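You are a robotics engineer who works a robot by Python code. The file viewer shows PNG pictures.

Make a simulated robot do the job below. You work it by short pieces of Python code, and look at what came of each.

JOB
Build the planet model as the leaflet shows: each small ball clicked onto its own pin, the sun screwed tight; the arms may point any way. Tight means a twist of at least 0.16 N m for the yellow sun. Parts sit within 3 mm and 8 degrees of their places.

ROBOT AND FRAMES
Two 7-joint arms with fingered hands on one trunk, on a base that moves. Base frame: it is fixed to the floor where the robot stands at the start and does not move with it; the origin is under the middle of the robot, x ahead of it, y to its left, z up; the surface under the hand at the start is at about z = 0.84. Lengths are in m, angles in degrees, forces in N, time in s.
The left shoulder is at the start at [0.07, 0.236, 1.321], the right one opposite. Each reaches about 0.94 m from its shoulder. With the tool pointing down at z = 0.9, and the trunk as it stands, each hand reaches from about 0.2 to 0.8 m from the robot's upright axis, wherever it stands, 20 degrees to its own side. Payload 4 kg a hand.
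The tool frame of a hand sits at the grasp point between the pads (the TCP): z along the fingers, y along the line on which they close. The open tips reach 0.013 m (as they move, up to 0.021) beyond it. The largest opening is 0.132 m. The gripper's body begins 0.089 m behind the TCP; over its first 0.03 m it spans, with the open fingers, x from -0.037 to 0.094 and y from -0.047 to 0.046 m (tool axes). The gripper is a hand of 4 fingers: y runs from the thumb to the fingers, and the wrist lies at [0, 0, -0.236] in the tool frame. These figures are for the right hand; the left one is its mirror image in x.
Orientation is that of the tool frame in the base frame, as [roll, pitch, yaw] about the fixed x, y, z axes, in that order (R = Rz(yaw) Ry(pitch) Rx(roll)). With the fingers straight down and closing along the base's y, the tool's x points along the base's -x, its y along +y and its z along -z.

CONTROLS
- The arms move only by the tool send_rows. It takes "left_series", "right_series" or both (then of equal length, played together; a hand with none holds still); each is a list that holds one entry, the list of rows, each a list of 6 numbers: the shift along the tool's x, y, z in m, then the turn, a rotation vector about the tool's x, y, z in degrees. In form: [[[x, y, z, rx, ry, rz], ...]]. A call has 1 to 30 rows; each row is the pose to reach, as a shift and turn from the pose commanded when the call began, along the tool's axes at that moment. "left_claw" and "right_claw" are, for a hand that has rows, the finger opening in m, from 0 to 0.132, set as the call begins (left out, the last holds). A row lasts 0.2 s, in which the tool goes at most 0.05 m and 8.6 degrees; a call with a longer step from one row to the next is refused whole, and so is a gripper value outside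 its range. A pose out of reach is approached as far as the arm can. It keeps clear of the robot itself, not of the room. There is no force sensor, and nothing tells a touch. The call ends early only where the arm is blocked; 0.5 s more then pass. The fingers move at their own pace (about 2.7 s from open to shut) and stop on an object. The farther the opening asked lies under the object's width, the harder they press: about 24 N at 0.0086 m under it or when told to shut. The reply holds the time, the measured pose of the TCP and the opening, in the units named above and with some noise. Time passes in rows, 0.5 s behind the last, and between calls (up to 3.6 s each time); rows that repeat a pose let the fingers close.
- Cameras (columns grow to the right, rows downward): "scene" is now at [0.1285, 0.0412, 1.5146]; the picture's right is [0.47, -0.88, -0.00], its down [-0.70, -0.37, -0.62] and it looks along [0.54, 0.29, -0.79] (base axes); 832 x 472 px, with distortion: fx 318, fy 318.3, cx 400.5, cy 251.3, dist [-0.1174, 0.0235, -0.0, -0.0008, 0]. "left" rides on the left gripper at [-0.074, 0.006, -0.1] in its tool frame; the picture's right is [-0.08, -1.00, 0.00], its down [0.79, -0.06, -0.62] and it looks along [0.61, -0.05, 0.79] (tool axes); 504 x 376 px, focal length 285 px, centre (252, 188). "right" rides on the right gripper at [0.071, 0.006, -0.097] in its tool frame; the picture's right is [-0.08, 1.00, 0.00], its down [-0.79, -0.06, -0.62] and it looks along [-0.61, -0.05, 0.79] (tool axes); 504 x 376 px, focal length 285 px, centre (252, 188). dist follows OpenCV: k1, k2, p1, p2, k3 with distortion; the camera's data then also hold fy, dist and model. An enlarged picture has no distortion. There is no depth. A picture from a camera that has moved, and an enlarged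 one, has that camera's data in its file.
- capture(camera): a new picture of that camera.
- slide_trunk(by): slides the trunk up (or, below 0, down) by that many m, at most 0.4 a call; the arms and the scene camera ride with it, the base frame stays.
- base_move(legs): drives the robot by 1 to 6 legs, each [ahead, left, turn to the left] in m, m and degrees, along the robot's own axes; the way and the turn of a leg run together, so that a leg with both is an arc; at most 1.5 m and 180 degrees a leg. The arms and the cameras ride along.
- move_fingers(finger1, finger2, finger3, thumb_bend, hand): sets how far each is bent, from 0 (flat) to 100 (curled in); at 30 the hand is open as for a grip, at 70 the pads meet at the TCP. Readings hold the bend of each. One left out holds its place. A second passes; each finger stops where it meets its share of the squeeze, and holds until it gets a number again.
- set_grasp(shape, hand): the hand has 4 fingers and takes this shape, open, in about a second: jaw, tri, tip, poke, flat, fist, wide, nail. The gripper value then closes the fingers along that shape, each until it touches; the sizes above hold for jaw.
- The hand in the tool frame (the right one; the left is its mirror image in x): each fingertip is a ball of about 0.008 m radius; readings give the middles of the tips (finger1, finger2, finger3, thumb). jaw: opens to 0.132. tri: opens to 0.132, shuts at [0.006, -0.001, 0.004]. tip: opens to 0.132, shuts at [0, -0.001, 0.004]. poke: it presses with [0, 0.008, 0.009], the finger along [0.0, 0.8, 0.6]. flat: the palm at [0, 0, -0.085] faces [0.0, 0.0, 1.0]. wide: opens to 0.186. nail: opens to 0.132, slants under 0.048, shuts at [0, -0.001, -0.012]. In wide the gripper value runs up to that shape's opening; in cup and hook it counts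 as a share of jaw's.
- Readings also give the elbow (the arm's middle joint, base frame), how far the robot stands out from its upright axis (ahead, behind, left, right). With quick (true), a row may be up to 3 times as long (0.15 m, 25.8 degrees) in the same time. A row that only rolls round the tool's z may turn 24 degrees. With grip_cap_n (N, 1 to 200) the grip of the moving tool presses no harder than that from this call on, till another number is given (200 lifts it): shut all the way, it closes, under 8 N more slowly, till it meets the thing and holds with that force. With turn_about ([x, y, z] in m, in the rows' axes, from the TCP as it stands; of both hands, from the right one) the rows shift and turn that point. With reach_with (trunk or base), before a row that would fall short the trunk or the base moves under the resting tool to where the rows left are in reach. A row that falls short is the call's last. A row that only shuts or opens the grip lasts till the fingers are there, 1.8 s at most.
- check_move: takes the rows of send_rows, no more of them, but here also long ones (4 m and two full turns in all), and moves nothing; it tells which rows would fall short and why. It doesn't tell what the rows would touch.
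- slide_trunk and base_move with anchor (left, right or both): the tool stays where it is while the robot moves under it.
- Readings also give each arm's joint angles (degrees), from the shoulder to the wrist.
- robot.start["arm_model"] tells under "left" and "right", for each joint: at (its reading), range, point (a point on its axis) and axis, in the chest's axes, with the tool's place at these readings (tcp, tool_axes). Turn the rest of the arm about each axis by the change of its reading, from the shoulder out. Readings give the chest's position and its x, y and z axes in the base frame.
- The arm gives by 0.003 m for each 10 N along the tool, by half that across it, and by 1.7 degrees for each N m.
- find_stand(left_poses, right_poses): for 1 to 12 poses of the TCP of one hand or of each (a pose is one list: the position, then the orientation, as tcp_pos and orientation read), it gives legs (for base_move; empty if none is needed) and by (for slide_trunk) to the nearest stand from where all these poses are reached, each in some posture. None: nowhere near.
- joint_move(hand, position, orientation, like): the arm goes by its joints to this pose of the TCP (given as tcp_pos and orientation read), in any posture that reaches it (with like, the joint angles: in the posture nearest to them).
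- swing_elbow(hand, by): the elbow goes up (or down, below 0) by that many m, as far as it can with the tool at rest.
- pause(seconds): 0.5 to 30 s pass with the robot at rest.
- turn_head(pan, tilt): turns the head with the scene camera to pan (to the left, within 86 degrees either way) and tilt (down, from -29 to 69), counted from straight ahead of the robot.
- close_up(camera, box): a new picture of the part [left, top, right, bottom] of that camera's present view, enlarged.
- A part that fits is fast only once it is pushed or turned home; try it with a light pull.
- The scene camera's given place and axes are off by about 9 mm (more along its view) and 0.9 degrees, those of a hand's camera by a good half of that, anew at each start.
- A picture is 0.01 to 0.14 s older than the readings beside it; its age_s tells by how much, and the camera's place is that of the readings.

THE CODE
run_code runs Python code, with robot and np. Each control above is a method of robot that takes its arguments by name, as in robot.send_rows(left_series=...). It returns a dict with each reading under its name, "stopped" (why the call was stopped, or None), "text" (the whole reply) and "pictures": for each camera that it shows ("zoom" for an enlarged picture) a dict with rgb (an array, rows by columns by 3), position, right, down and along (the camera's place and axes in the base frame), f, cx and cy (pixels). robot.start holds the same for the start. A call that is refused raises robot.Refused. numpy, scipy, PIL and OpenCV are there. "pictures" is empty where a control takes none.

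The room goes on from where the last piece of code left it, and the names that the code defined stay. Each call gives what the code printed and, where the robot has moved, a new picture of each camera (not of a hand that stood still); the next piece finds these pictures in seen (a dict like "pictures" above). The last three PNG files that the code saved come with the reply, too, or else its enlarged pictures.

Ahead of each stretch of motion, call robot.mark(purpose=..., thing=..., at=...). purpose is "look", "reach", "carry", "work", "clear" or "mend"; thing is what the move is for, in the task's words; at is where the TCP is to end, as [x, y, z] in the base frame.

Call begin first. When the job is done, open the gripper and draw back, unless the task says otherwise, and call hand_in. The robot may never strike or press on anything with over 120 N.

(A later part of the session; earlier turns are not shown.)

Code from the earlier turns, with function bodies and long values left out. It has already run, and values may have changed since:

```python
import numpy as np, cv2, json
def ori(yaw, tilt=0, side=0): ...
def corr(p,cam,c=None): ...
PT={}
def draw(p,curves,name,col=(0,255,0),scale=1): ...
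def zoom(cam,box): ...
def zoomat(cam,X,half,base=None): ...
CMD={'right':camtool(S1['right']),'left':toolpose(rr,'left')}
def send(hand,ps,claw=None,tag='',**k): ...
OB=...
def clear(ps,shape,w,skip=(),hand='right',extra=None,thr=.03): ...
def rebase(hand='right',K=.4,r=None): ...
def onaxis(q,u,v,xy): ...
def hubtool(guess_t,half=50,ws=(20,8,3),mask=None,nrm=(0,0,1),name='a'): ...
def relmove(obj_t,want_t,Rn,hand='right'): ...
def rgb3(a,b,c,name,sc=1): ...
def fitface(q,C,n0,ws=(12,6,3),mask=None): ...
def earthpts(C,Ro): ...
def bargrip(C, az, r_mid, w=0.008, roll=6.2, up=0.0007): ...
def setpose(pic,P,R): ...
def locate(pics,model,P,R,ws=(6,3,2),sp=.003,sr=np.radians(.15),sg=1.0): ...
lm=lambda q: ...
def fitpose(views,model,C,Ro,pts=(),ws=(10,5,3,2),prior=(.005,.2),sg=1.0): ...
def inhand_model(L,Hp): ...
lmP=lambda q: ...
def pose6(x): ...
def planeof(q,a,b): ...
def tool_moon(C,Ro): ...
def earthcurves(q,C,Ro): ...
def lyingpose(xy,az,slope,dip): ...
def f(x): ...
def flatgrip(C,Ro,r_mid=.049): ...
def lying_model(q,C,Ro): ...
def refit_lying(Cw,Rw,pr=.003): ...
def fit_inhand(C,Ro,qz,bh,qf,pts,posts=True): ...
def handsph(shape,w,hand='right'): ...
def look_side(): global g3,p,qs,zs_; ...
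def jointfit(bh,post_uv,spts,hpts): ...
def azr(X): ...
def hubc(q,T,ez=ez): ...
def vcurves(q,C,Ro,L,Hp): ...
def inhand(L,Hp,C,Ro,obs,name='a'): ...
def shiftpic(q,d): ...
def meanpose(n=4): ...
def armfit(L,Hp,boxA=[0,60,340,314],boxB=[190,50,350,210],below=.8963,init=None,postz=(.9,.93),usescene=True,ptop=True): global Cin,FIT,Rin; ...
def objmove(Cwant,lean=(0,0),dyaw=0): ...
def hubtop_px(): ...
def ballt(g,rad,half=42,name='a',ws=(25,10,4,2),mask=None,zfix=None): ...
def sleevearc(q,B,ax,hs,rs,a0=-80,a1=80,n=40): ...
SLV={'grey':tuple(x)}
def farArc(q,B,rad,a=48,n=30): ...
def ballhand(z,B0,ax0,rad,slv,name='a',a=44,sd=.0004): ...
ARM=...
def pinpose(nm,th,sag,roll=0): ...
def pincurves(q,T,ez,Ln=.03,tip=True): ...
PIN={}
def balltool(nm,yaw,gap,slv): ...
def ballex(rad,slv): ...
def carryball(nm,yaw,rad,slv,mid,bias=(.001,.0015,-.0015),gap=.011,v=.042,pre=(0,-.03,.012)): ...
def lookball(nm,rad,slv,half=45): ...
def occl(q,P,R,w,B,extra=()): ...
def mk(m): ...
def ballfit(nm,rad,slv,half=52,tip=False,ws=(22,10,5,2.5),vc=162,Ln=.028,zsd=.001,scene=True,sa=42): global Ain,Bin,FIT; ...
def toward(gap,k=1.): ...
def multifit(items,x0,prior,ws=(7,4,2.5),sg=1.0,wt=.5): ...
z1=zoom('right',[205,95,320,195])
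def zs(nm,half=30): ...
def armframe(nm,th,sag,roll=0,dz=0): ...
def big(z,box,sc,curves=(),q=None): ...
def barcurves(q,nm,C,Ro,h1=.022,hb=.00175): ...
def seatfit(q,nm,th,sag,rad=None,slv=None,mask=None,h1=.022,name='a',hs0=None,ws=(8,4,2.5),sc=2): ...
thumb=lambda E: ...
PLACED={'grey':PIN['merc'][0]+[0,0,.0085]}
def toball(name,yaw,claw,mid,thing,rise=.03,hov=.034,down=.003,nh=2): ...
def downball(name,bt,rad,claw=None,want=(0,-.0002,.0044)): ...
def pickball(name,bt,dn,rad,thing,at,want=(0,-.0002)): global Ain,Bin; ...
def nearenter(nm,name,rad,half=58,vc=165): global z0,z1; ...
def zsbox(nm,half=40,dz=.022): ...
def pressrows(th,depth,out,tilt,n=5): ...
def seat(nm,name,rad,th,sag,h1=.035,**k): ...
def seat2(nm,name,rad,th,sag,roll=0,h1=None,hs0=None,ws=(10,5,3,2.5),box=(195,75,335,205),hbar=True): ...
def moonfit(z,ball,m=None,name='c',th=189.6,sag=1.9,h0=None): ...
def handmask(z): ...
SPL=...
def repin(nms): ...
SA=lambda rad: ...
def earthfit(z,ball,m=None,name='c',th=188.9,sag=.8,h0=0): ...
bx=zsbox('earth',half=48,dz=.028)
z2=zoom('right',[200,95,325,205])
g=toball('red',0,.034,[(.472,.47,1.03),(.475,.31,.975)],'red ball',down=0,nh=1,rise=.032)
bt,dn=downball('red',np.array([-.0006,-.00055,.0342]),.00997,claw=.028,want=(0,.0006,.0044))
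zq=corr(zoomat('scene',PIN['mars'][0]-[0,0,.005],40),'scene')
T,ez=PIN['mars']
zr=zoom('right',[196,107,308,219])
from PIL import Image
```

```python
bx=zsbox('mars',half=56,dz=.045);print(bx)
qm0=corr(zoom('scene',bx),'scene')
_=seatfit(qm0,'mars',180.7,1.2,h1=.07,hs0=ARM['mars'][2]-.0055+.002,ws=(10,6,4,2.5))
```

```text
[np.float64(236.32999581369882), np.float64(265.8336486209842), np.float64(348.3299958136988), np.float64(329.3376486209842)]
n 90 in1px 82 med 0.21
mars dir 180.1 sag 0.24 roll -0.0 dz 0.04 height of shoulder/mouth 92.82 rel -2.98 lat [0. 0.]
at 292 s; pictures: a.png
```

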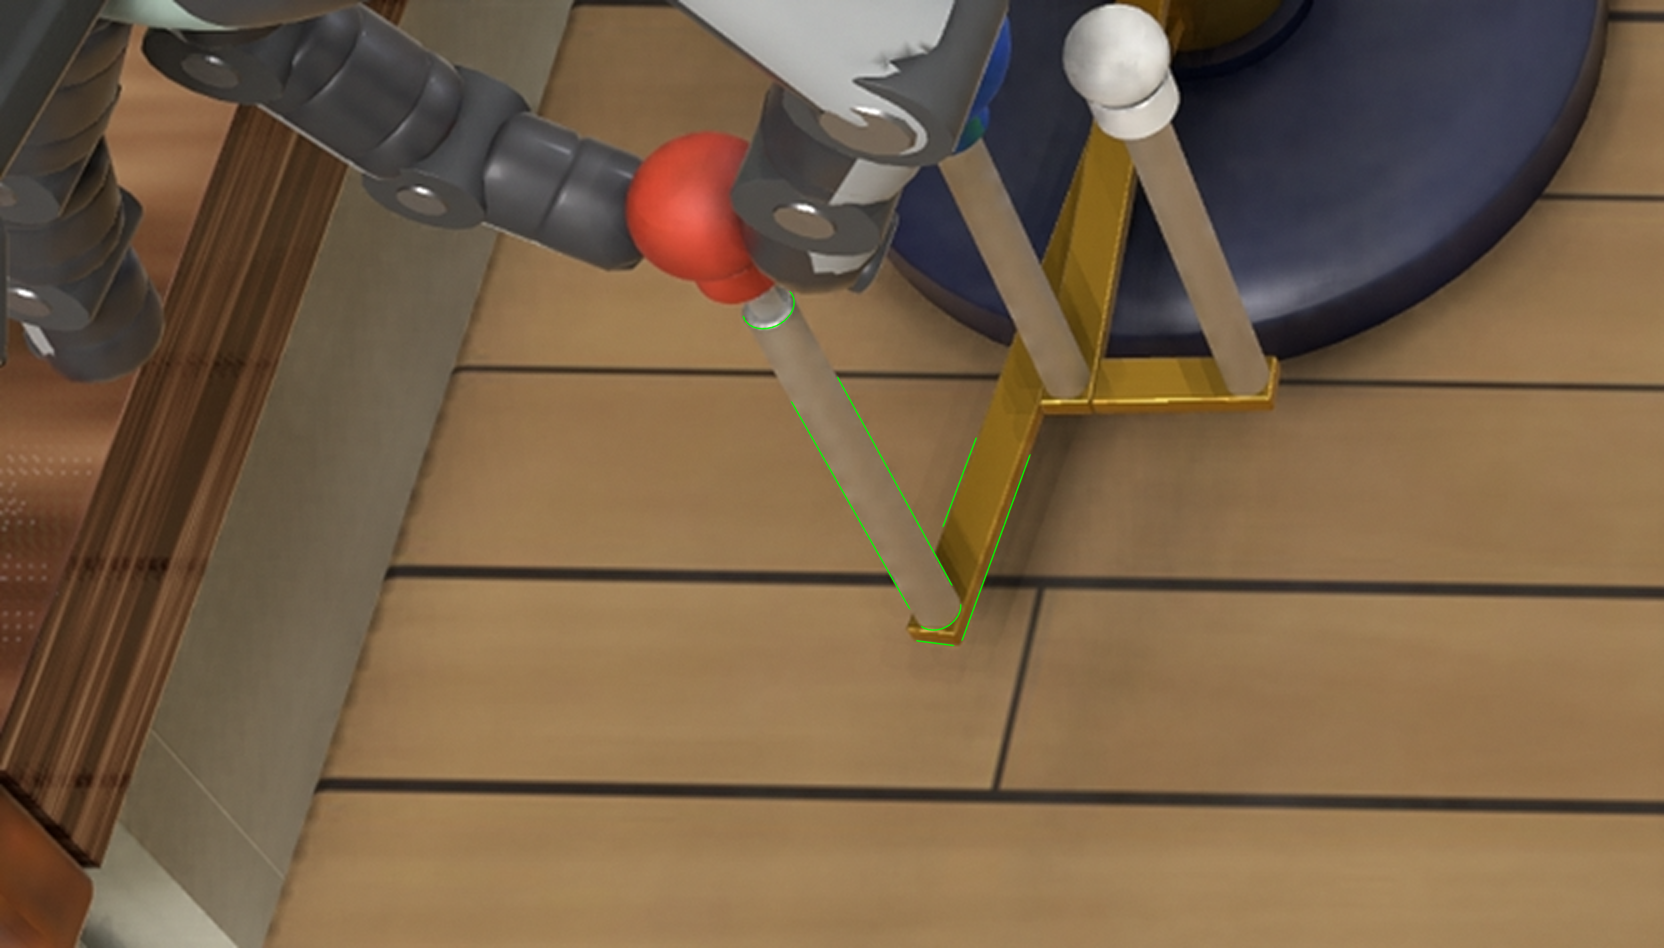

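```python
zc,L,Hp,off,_=ARM['mars'];ARM['mars']=(zc,L,.09282+.0055,off,180.1)
PIN['mars']=pinpose('mars',180.1,.24);print(PIN['mars'])
ballfit('mars',.00997,SLV['red'],half=56,vc=163)
print(FIT)
```

```text
(array([0.4448, 0.6061, 0.9671]), array([-0.0042, -0.    ,  1.    ]))
n 230 in1px 220 med 0.24
meas-cmd [-1.76 -1.22  2.72] tool-meas [-0.48 -0.03 -1.31] Bin [-1.21 -0.77  3.28] pin d [-0.07 -0.02  0.22]
GAP 10.0 LAT [-2.63 -1.69] axis err deg [-1.57 -1.42]
{'P': array([0.4402, 0.6051, 0.9964]), 'R': array([[-0.9989,  0.0068,  0.0463],
       [ 0.002 ,  0.9948, -0.102 ],
       [-0.0467, -0.1017, -0.9937]]), 'B': array([0.4416, 0.604 , 0.9933]), 'ax': array([ 0.0315,  0.0248, -0.9992]), 'T': array([0.4448, 0.6061, 0.9673]), 'ez': array([-0.0042, -0.    ,  1.    ]), 'M': array([0.4421, 0.6044, 0.9773]), 'Pm': array([0.4407, 0.6052, 0.9977]), 'gap': np.float64(0.00999983873229637), 'lat': array([-0.0026, -0.0017, -0.    ])}
at 292 s; pictures: b.png, c.png
```

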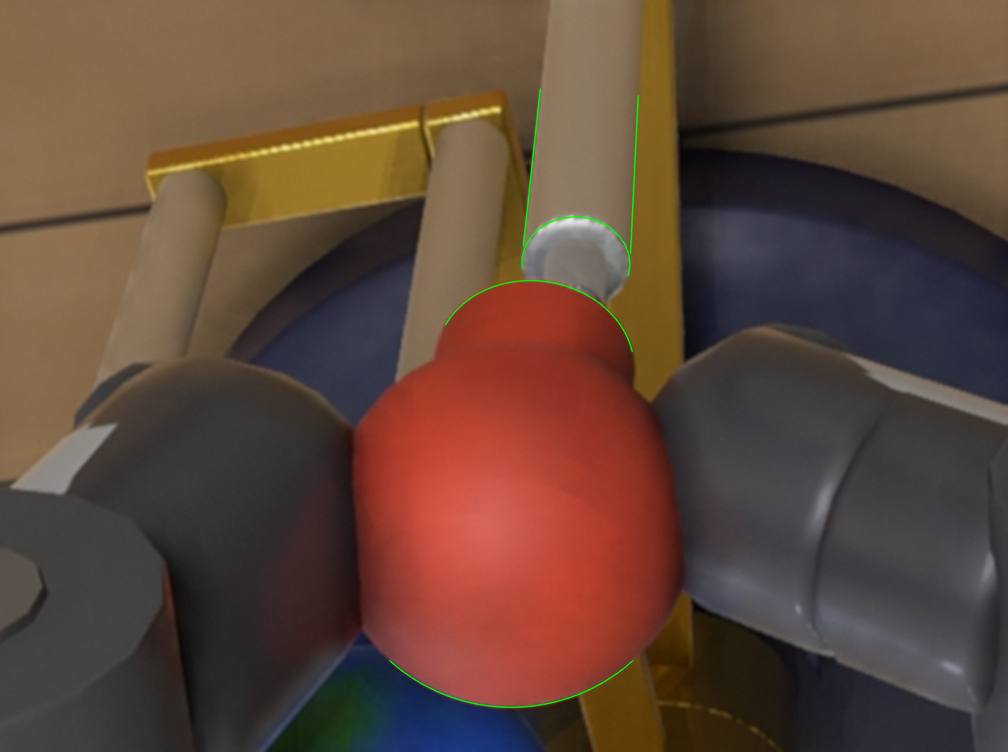

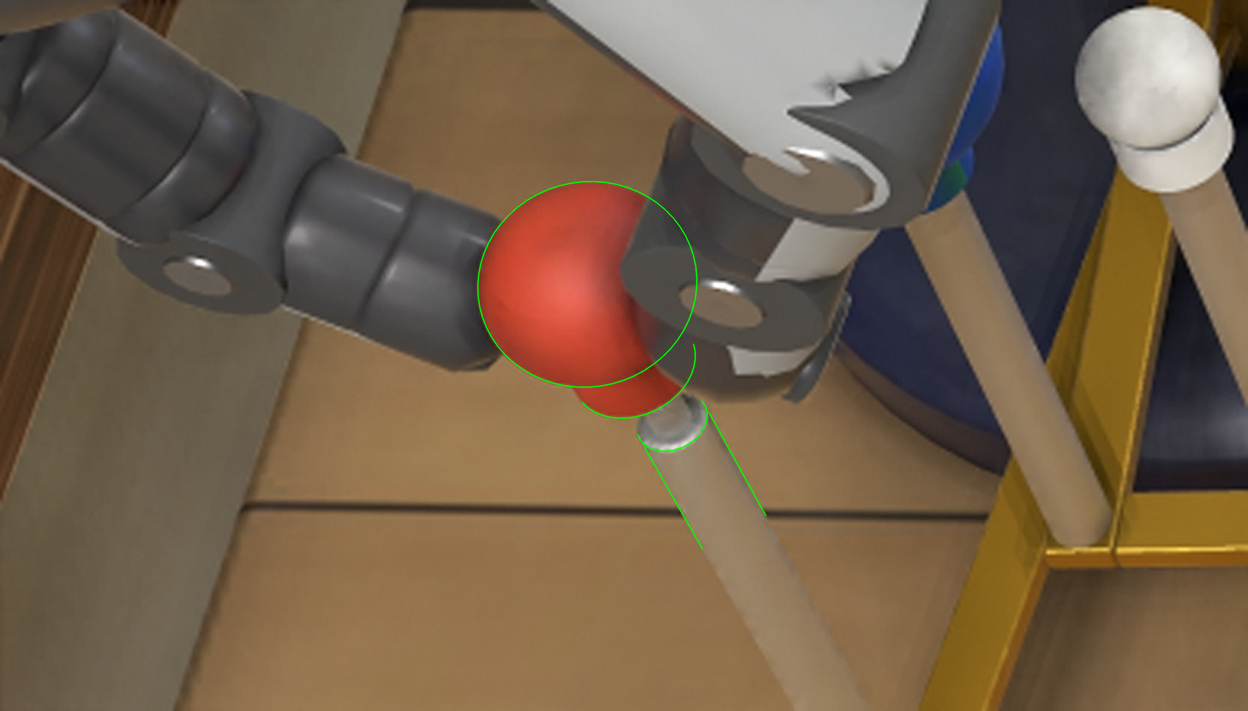

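```python
robot.mark(purpose='carry',thing='red ball',at=[0.445,0.608,0.987])
ok=nearenter('mars','red',.00997,half=56,vc=163);print(ok)
```

```text
near red t 293.3 stopped None | cmd [0.4446 0.6077 0.987 ] read-cmd mm [-0.7 -1.1  1.9] deg [ 0.33 -0.32 -0.16] w 0.0165
   cam-cmd mm [-1.55 -0.38  1.47] deg [ 0.27 -0.3  -0.17]
   tips [[0.0231, 0.0783, 0.0039], [0.0, 0.0141, 0.0054], [-0.0227, 0.078, 0.0029], [-0.0006, -0.0172, 0.0034]] q [110.4, -9.2, -118.3, 79.3, -69.2, 25.6, 116.8]
n 218 in1px 213 med 0.23
meas-cmd [-1.38 -0.53  1.55] tool-meas [ 0.2  -0.21 -0.47] Bin [-1.13 -0.78  3.2 ] pin d [0.   0.   0.06]
GAP 1.9 LAT [0.41 0.15] axis err deg [-1.68 -1.48]
enter red t 294.8 stopped None | cmd [0.4443 0.6076 0.9811] read-cmd mm [-2.2 -1.4  3.4] deg [ 0.33 -0.12 -0.16] w 0.0163
   cam-cmd mm [-1.26 -1.45  1.51] deg [ 0.41 -0.21 -0.12]
   tips [[0.0231, 0.0783, 0.0039], [0.0, 0.0141, 0.0054], [-0.0227, 0.078, 0.0029], [-0.0006, -0.0172, 0.0034]] q [109.7, -9.3, -118.5, 79.1, -68.9, 25.2, 116.8]
n 163 in1px 152 med 0.24
meas-cmd [-1.45 -1.44  1.89] tool-meas [-0.38  0.92 -0.28] Bin [-1.03 -0.73  2.98] pin d [-0.58  0.08 -0.  ]
GAP -3.27 LAT [-1.06  0.25] axis err deg [ 1.69 -1.49]
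True
at 295 s; pictures: scene, right, a.png, b.png, c.png
```

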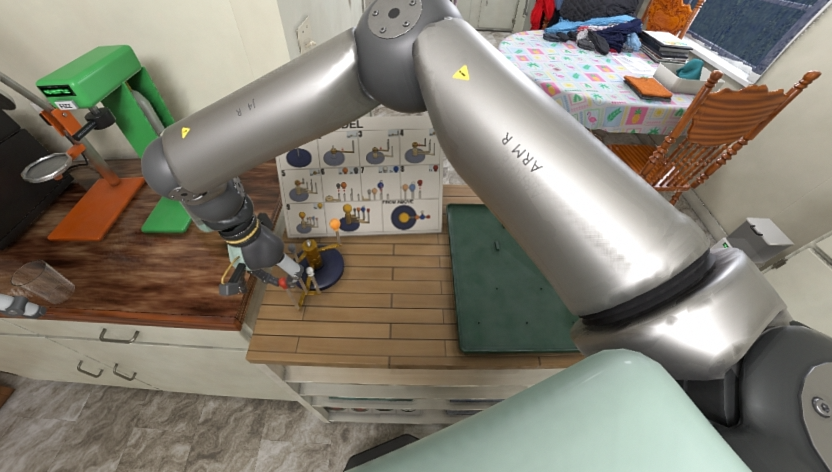

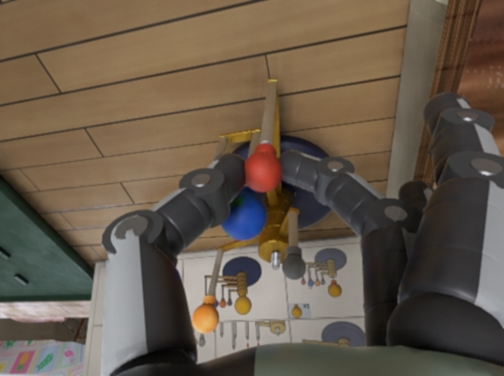

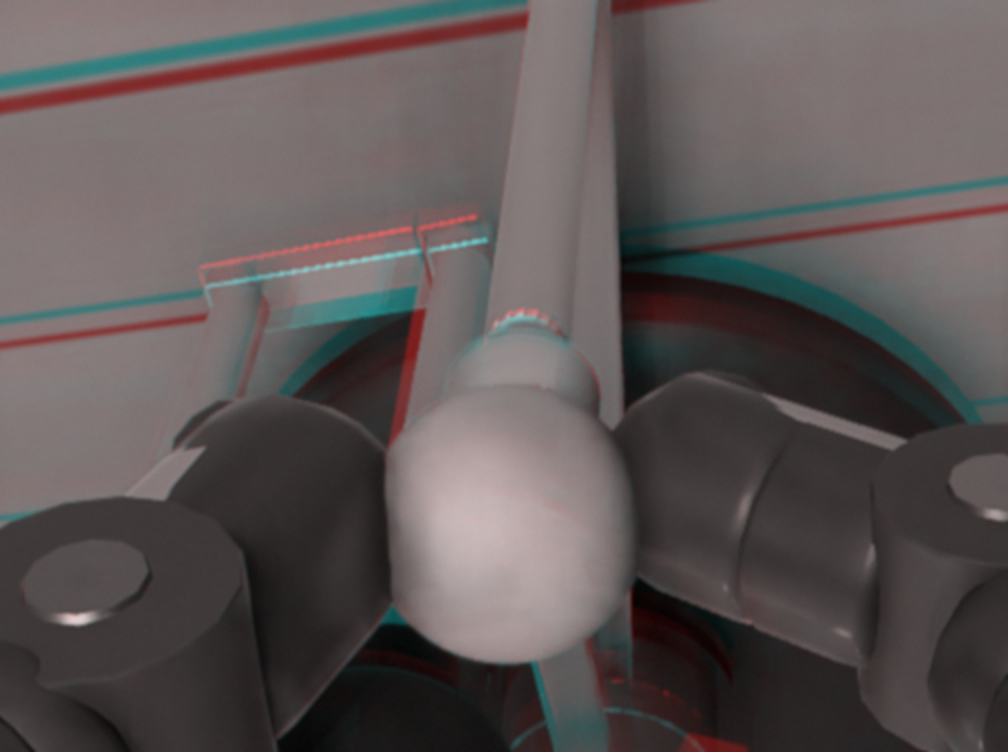

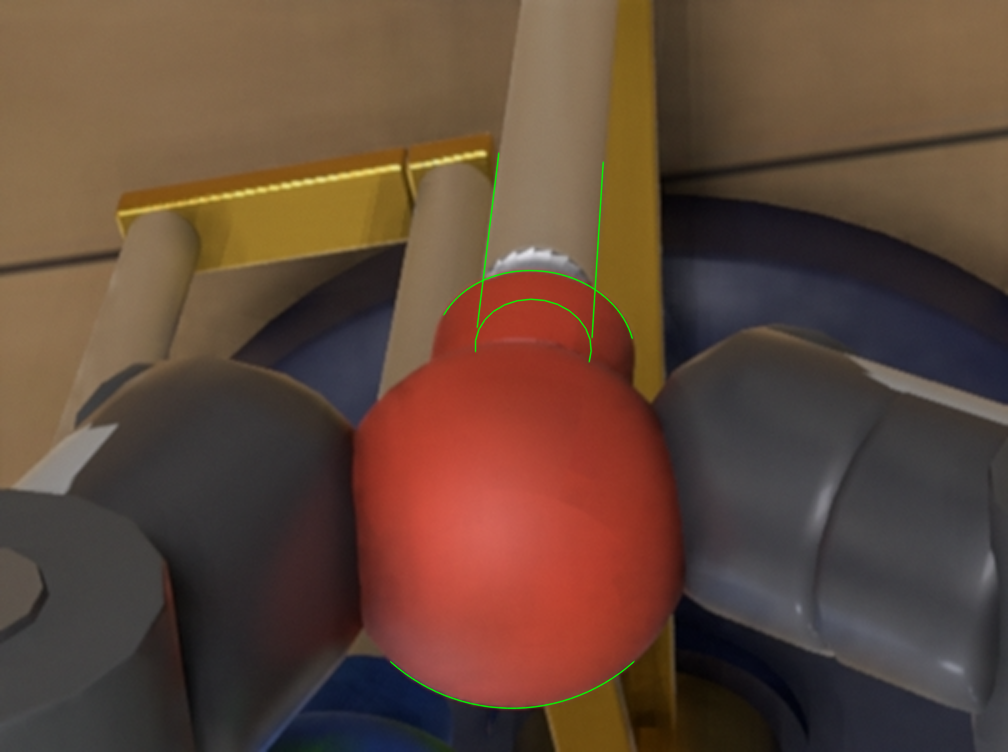

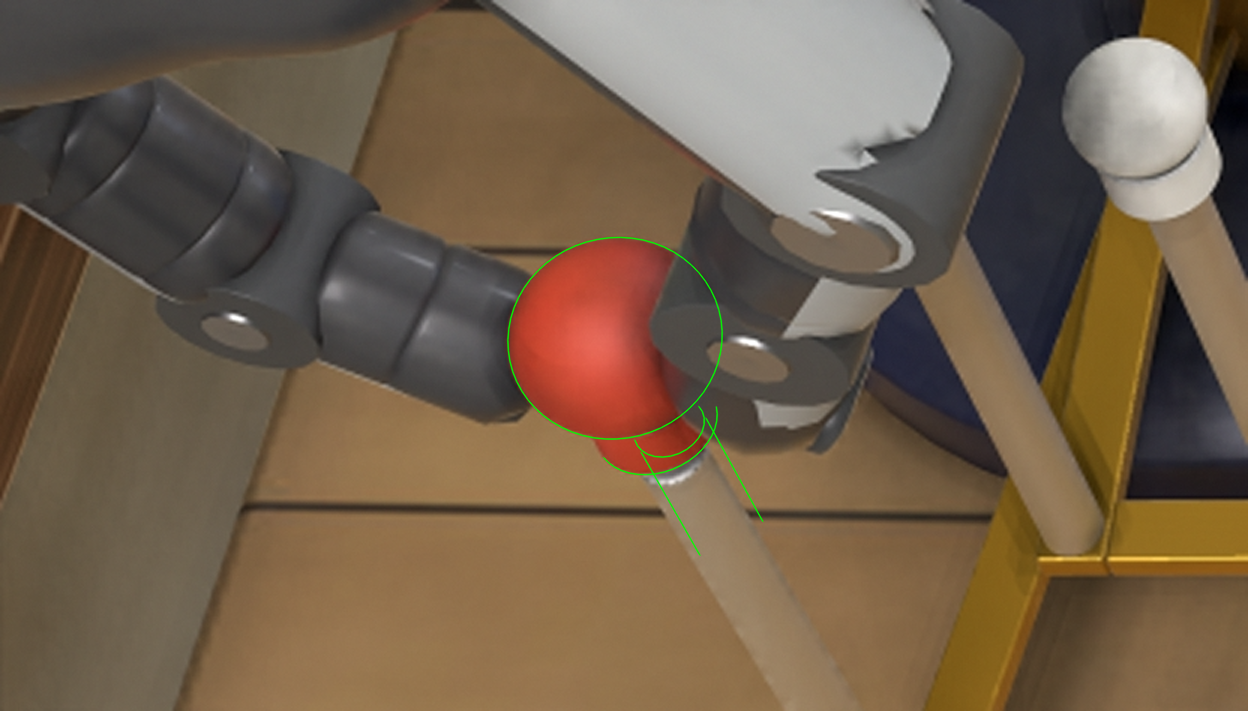

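```python
qm1=corr(zoom('scene',bx),'scene')
_=seatfit(qm1,'mars',180.1,1.6,h1=.07,ws=(12,8,4,2.5),name='a')
rgb3(qm0,qm1,qm1,'b',2)
zz=corr(zoomat('scene',np.array([.443,.606,.962]),14),'scene');Image.fromarray(zz['rgb']).save('c.png')
```

```text
n 92 in1px 79 med 0.22
mars dir 179.91 sag 1.51 roll -0.01 dz -0.06 height of shoulder/mouth 93.63 rel 0.81 lat [0. 0.]
at 295 s; pictures: a.png, b.png, c.png
```

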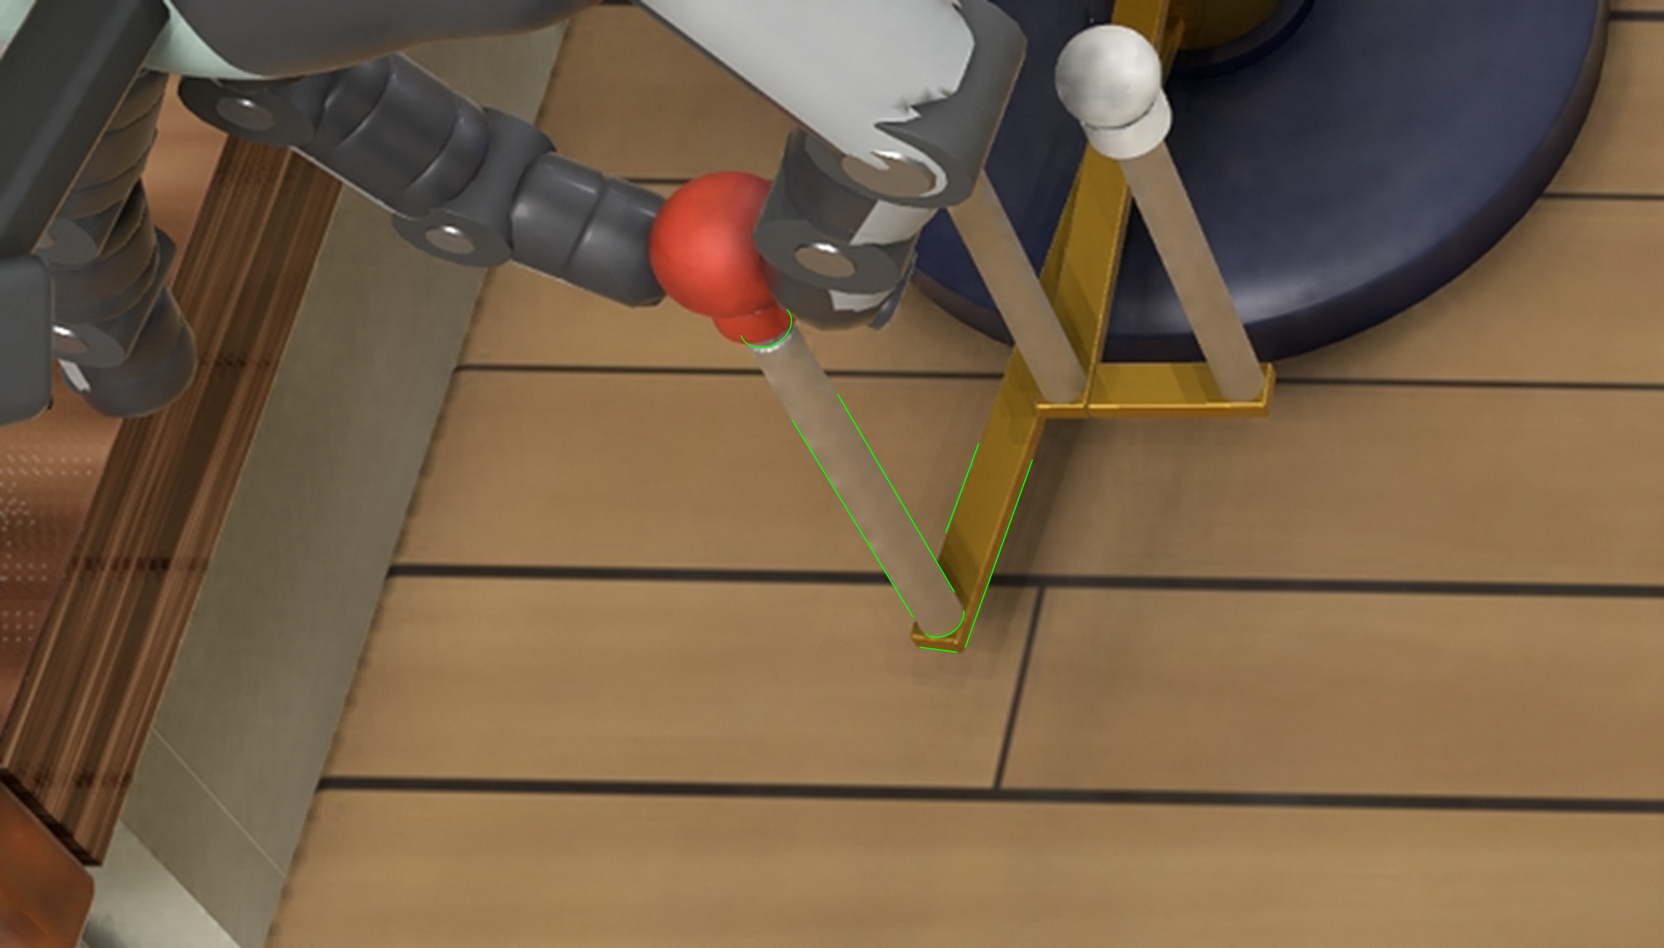

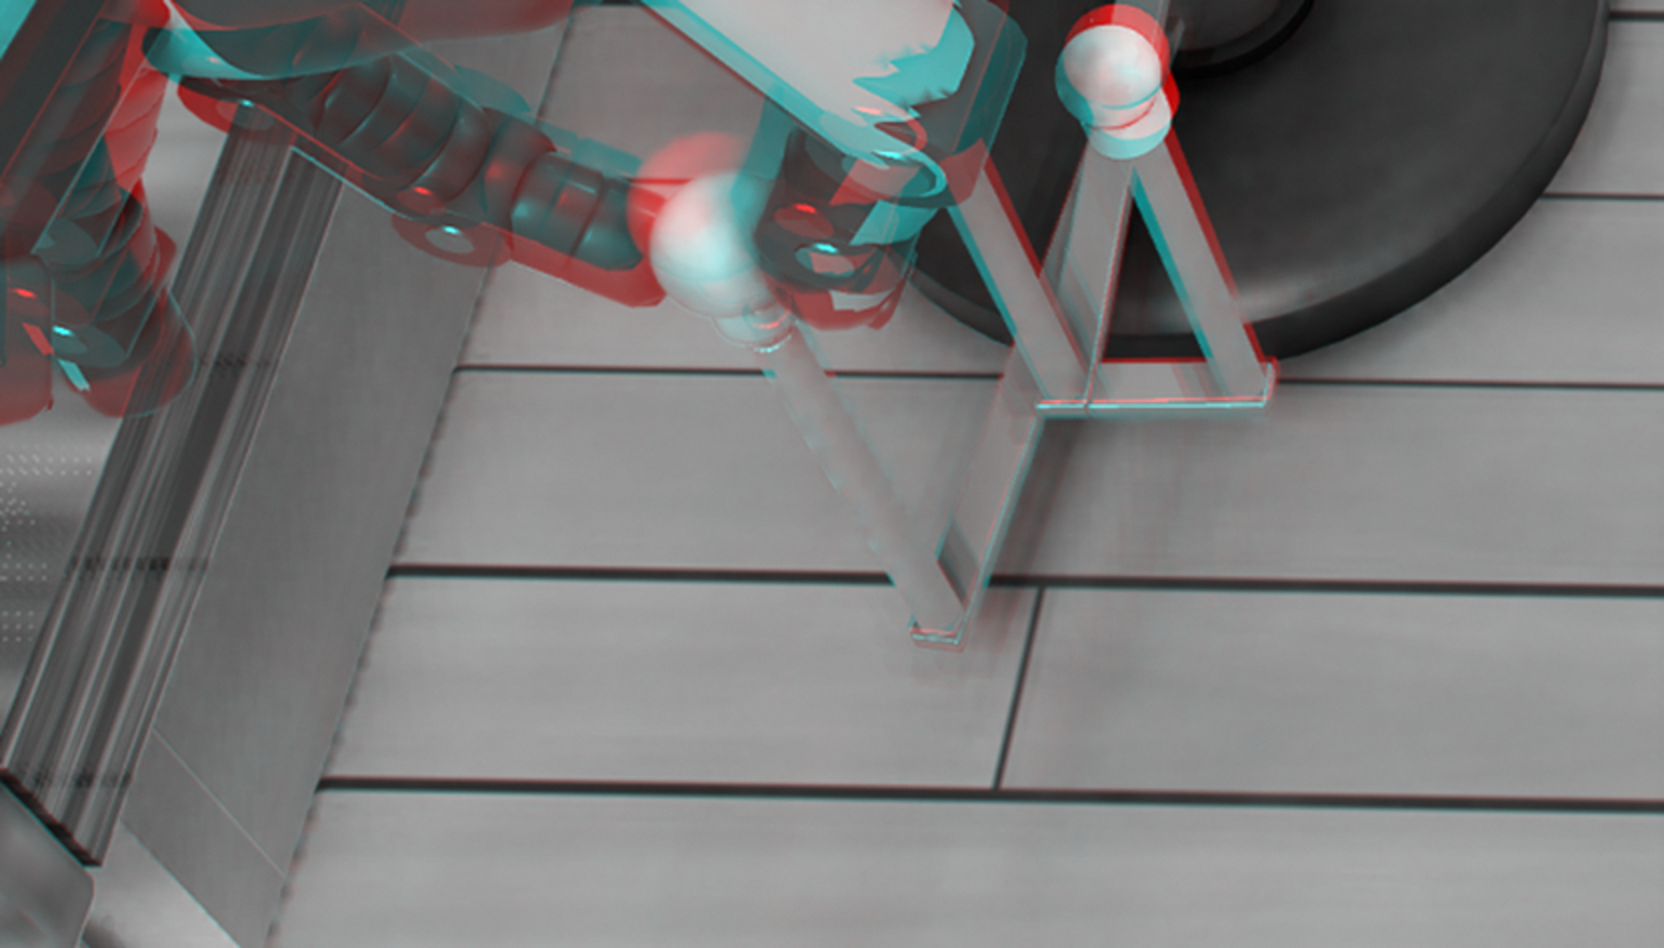

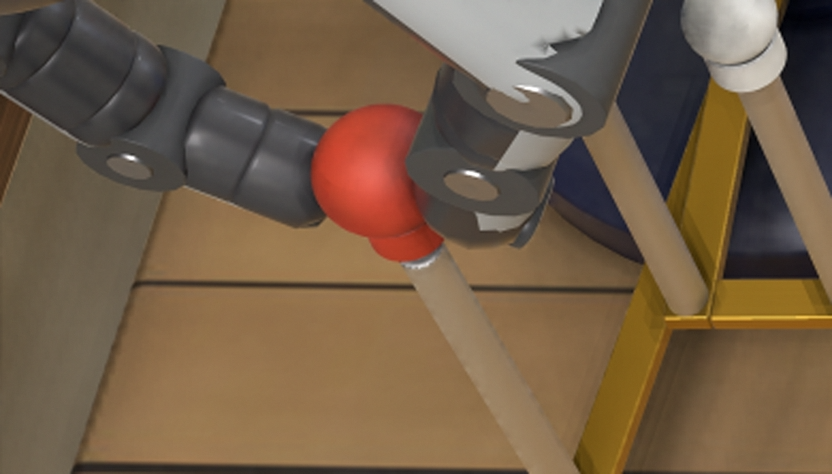

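```python
FIT['ez']=np.array([0,0,1.])
r=send('right',pressrows(180,.0058,.0028,0.5,n=4),tag='press red 1')
qm2=corr(zoom('scene',bx),'scene')
_=seatfit(qm2,'mars',180.0,2.3,rad=.00997,slv=SLV['red'],h1=.07,ws=(12,8,4,2.5),name='a',hs0=.096,mask=occl(qm2,*CMD['right'],.0165,CMD['right'][0]-[0,0,.004]))
rgb3(qm0,qm2,qm2,'b',2)
z2=zoom('right',[200,95,325,205]);rgb3(z1,z2,z2,'c',2)
```

```text
press red 1 t 296.0 stopped None | cmd [0.4413 0.6076 0.9753] read-cmd mm [-1.2 -1.6  3.3] deg [ 0.23 -0.12 -0.06] w 0.0163
   cam-cmd mm [-1.81 -2.3   2.56] deg [ 0.09 -0.12 -0.06]
   tips [[0.0231, 0.0783, 0.0039], [0.0, 0.0141, 0.0054], [-0.0227, 0.078, 0.0029], [-0.0006, -0.0172, 0.0034]] q [109.2, -9.8, -118.6, 79.1, -68.9, 24.4, 117.4]
Traceback (most recent call last):
  File "code170", line 5, in <module>
    _=seatfit(qm2,'mars',180.0,2.3,rad=.00997,slv=SLV['red'],h1=.07,ws=(12,8,4,2.5),name='a',hs0=.096,mask=occl(qm2,*CMD['right'],.0165,CMD['right'][0]-[0,0,.004]))
  File "code140", line 17, in seatfit
    x=multifit(items,np.zeros(7),lambda x:np.r_[x[0]/.1,x[1]/.03,x[2]/.01,x[3]/.0005,x[4]/.005,x[5:7]/.0003],ws=ws)
  File "code134", line 7, in multifit
    q=pf(x);dat.append([edges(q,projN(q,np.array(c)),w_,sg,mask)[:3] for c in cf(x,q)])
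                        ~~~~~^^^^^^^^^^^^^^^^^^^^^^^^^^^^^^^^^^^
  File "code17", line 18, in edges
    if mask is not None: ok&=mask(E)
                             ~~~~^^^
TypeError: 'numpy.ndarray' object is not callable
at 296 s; pictures: scene, right, 1151_zoom.png
```

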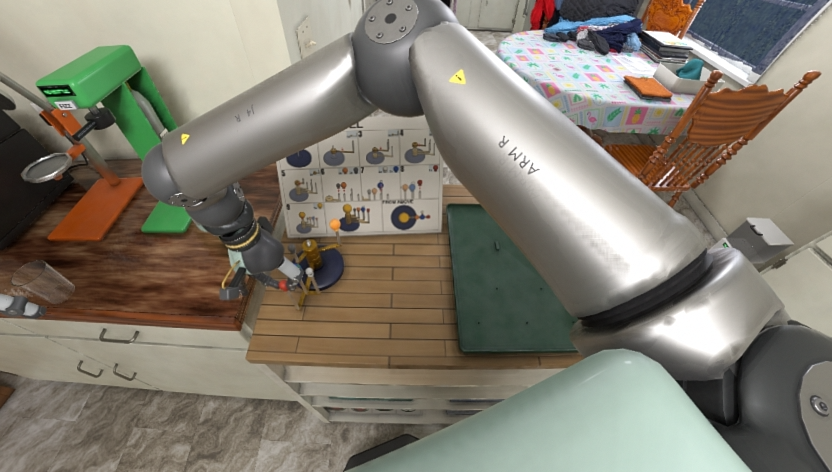

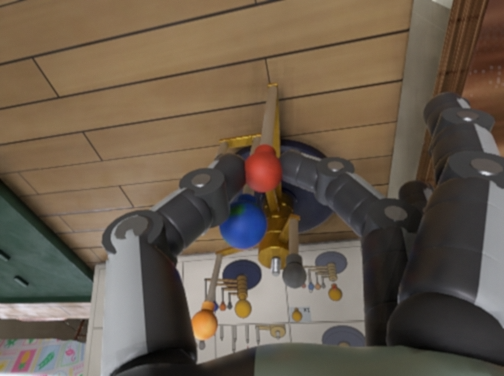

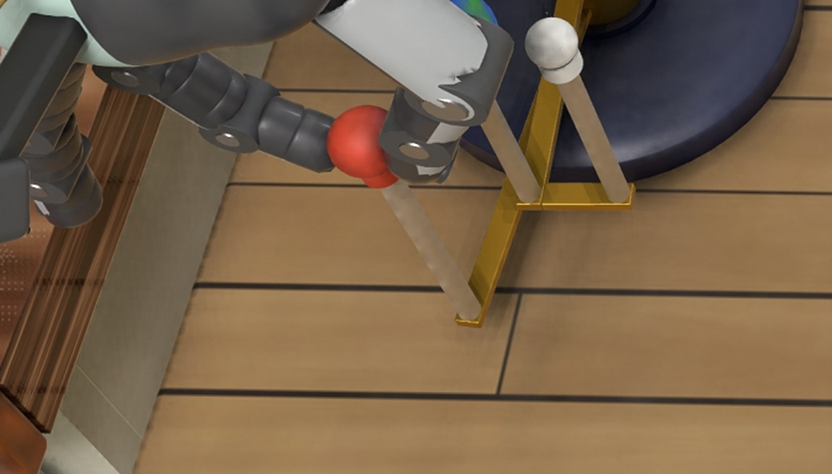

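```python
hs=np.array([.4405,.606,.9605])
_=seatfit(qm2,'mars',180.0,2.3,rad=.00997,slv=SLV['red'],h1=.07,ws=(12,8,4,2.5),name='a',hs0=.096,mask=lambda E:(E[:,0]<378)|(E[:,1]>182))
rgb3(qm0,qm2,qm2,'b',2)
z2=zoom('right',[200,95,325,205]);Image.fromarray(z2['rgb']).resize((1008,752)).save('c.png')
```

```text
n 118 in1px 112 med 0.2
mars dir 179.8 sag 2.21 roll -0.24 dz -0.08 height of shoulder/mouth 93.18 rel -2.82 lat [-0.02  0.11]
at 296 s; pictures: a.png, b.png, c.png
```

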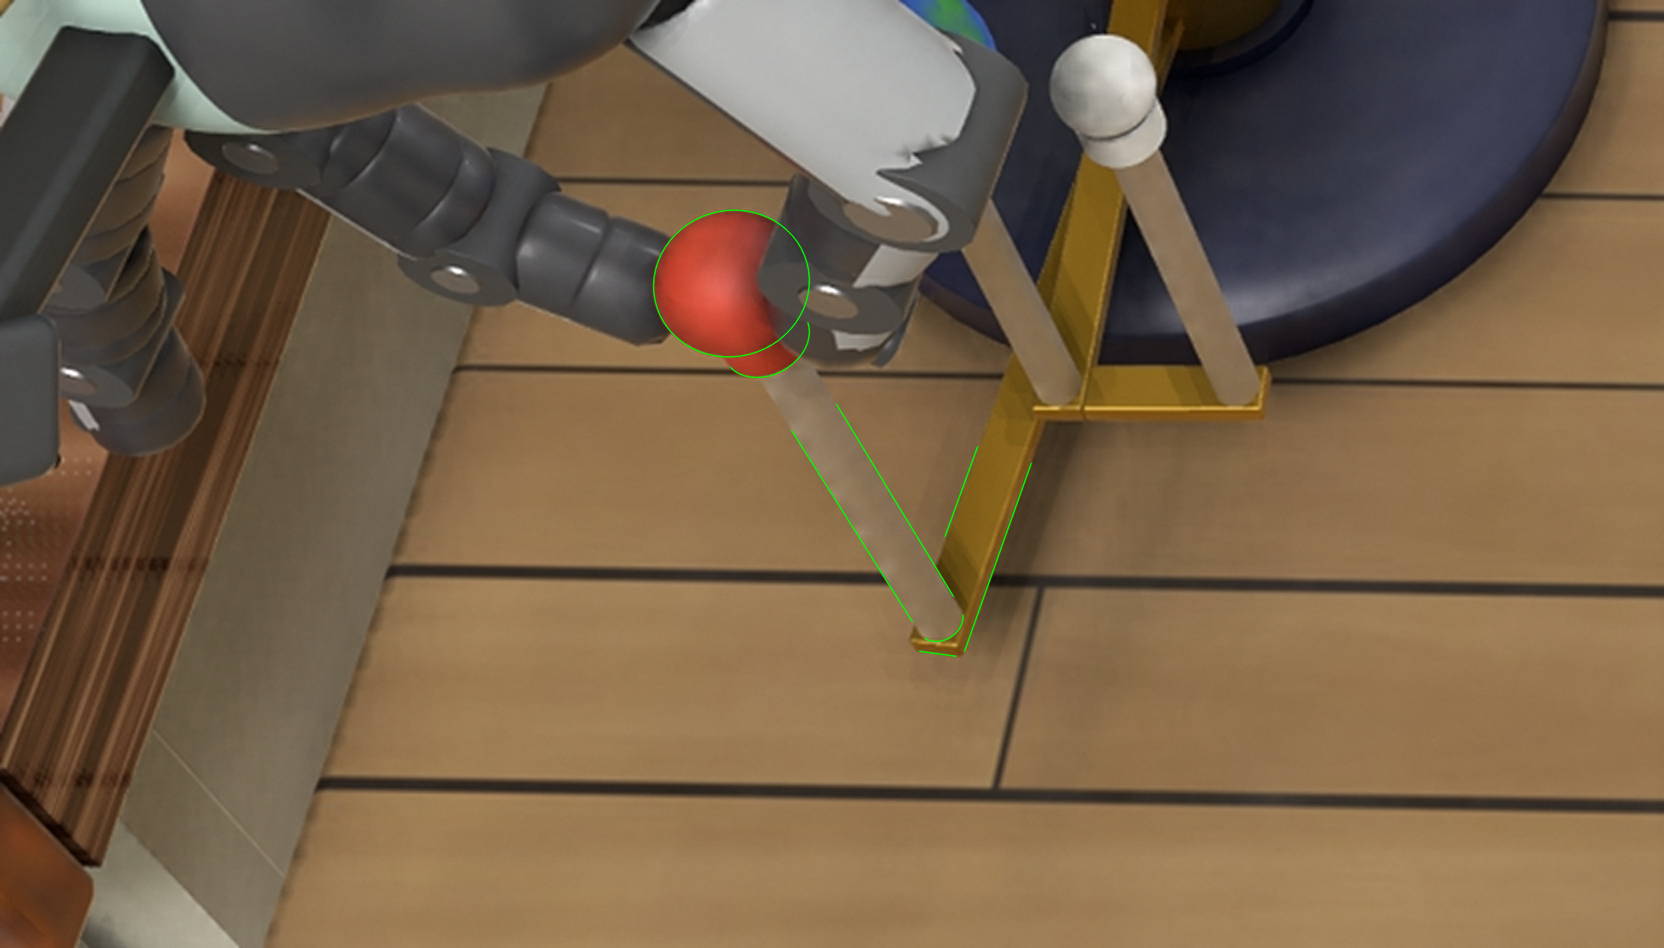

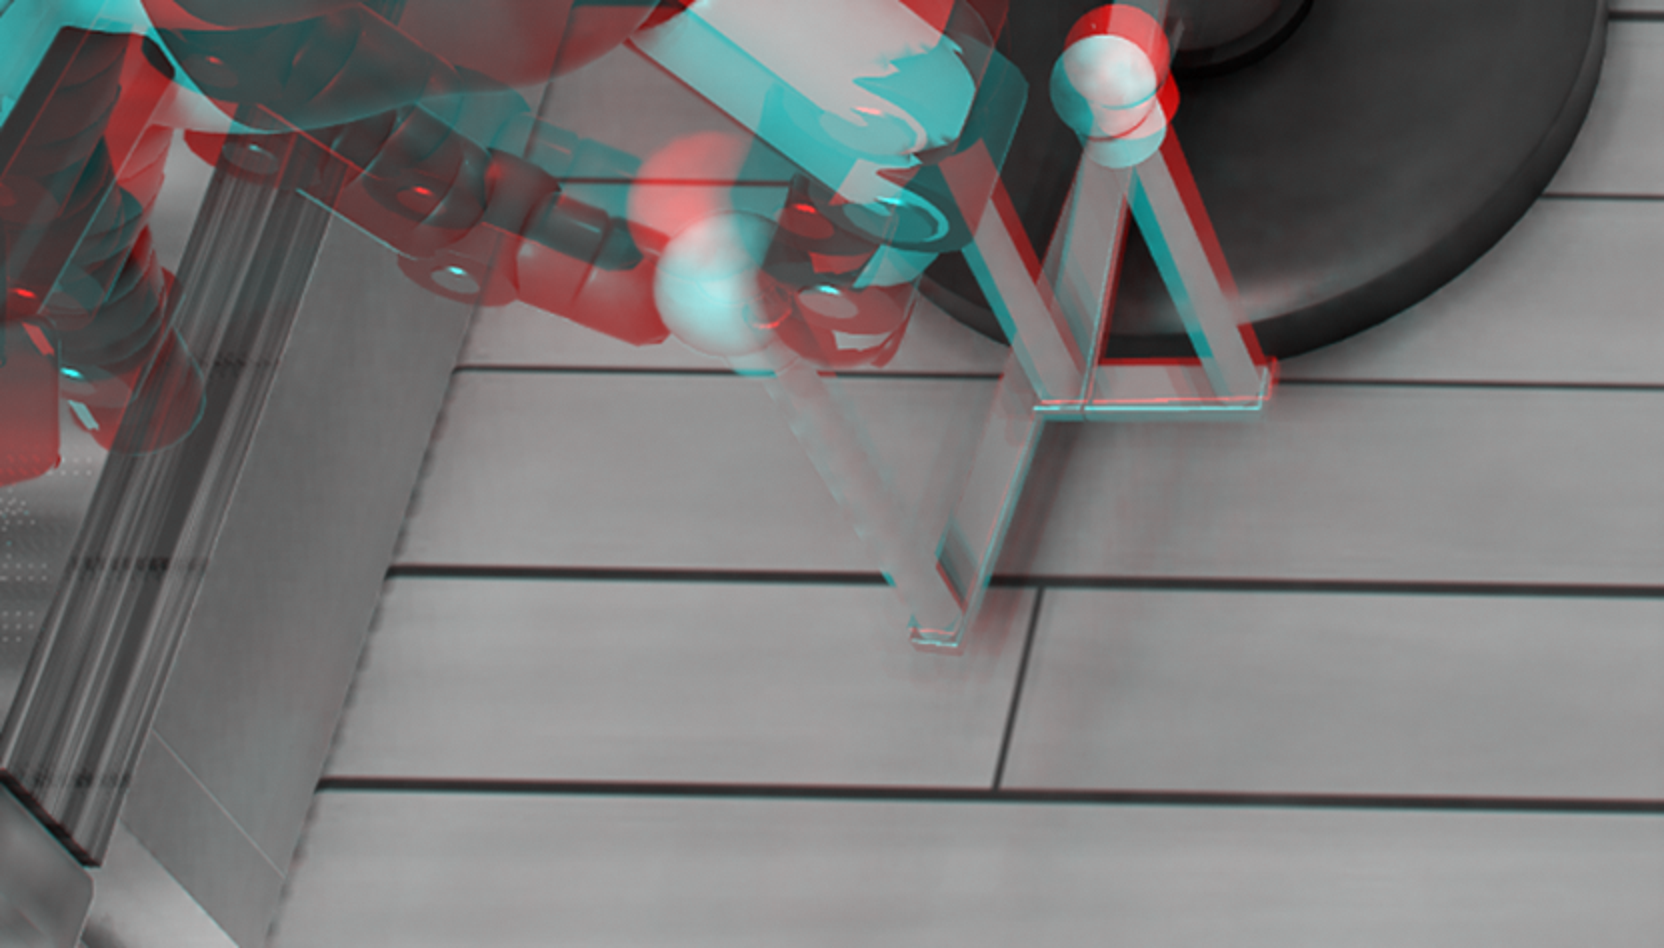

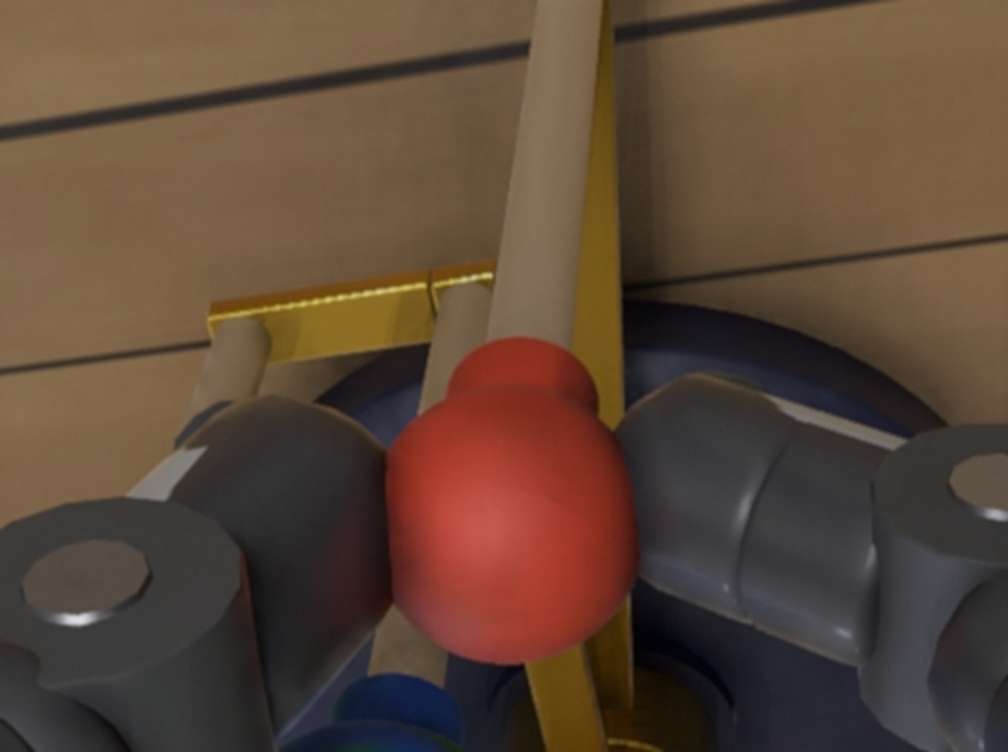

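```python
r=send('right',pressrows(180,.0028,.0006,0,n=3),tag='press red 2')
qm3=corr(zoom('scene',bx),'scene')
_=seatfit(qm3,'mars',179.8,2.4,rad=.00997,slv=SLV['red'],h1=.07,ws=(8,4,2.5),name='a',hs0=.0932,mask=lambda E:(E[:,0]<378)|(E[:,1]>186))
rgb3(qm2,qm3,qm3,'b',2)
print(np.round((meanpose('right')[0]-CMD['right'][0])*1e3,2) if 1 else '')
```

```text
press red 2 t 296.9 stopped None | cmd [0.4407 0.6076 0.9725] read-cmd mm [-1.1 -0.1  4.3] deg [ 0.23 -0.22 -0.16] w 0.0167
   cam-cmd mm [-1.31 -0.81  4.95] deg [ 0.23 -0.15 -0.16]
   tips [[0.0231, 0.0783, 0.0039], [-0.0003, 0.0139, 0.0044], [-0.0227, 0.078, 0.0029], [0.0002, -0.0171, 0.0023]] q [109.0, -9.8, -118.6, 79.2, -68.9, 24.2, 117.5]
n 119 in1px 111 med 0.21
mars dir 179.74 sag 2.35 roll -0.22 dz -0.11 height of shoulder/mouth 92.86 rel -0.34 lat [0.01 0.09]
Traceback (most recent call last):
  File "code172", line 6, in <module>
    print(np.round((meanpose('right')[0]-CMD['right'][0])*1e3,2) if 1 else '')
                    ~~~~~~~~^^^^^^^^^
  File "code107", line 21, in meanpose
    for i in range(n):
             ~~~~~^^^
TypeError: 'str' object cannot be interpreted as an integer
at 297 s; pictures: scene, a.png, b.png
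```

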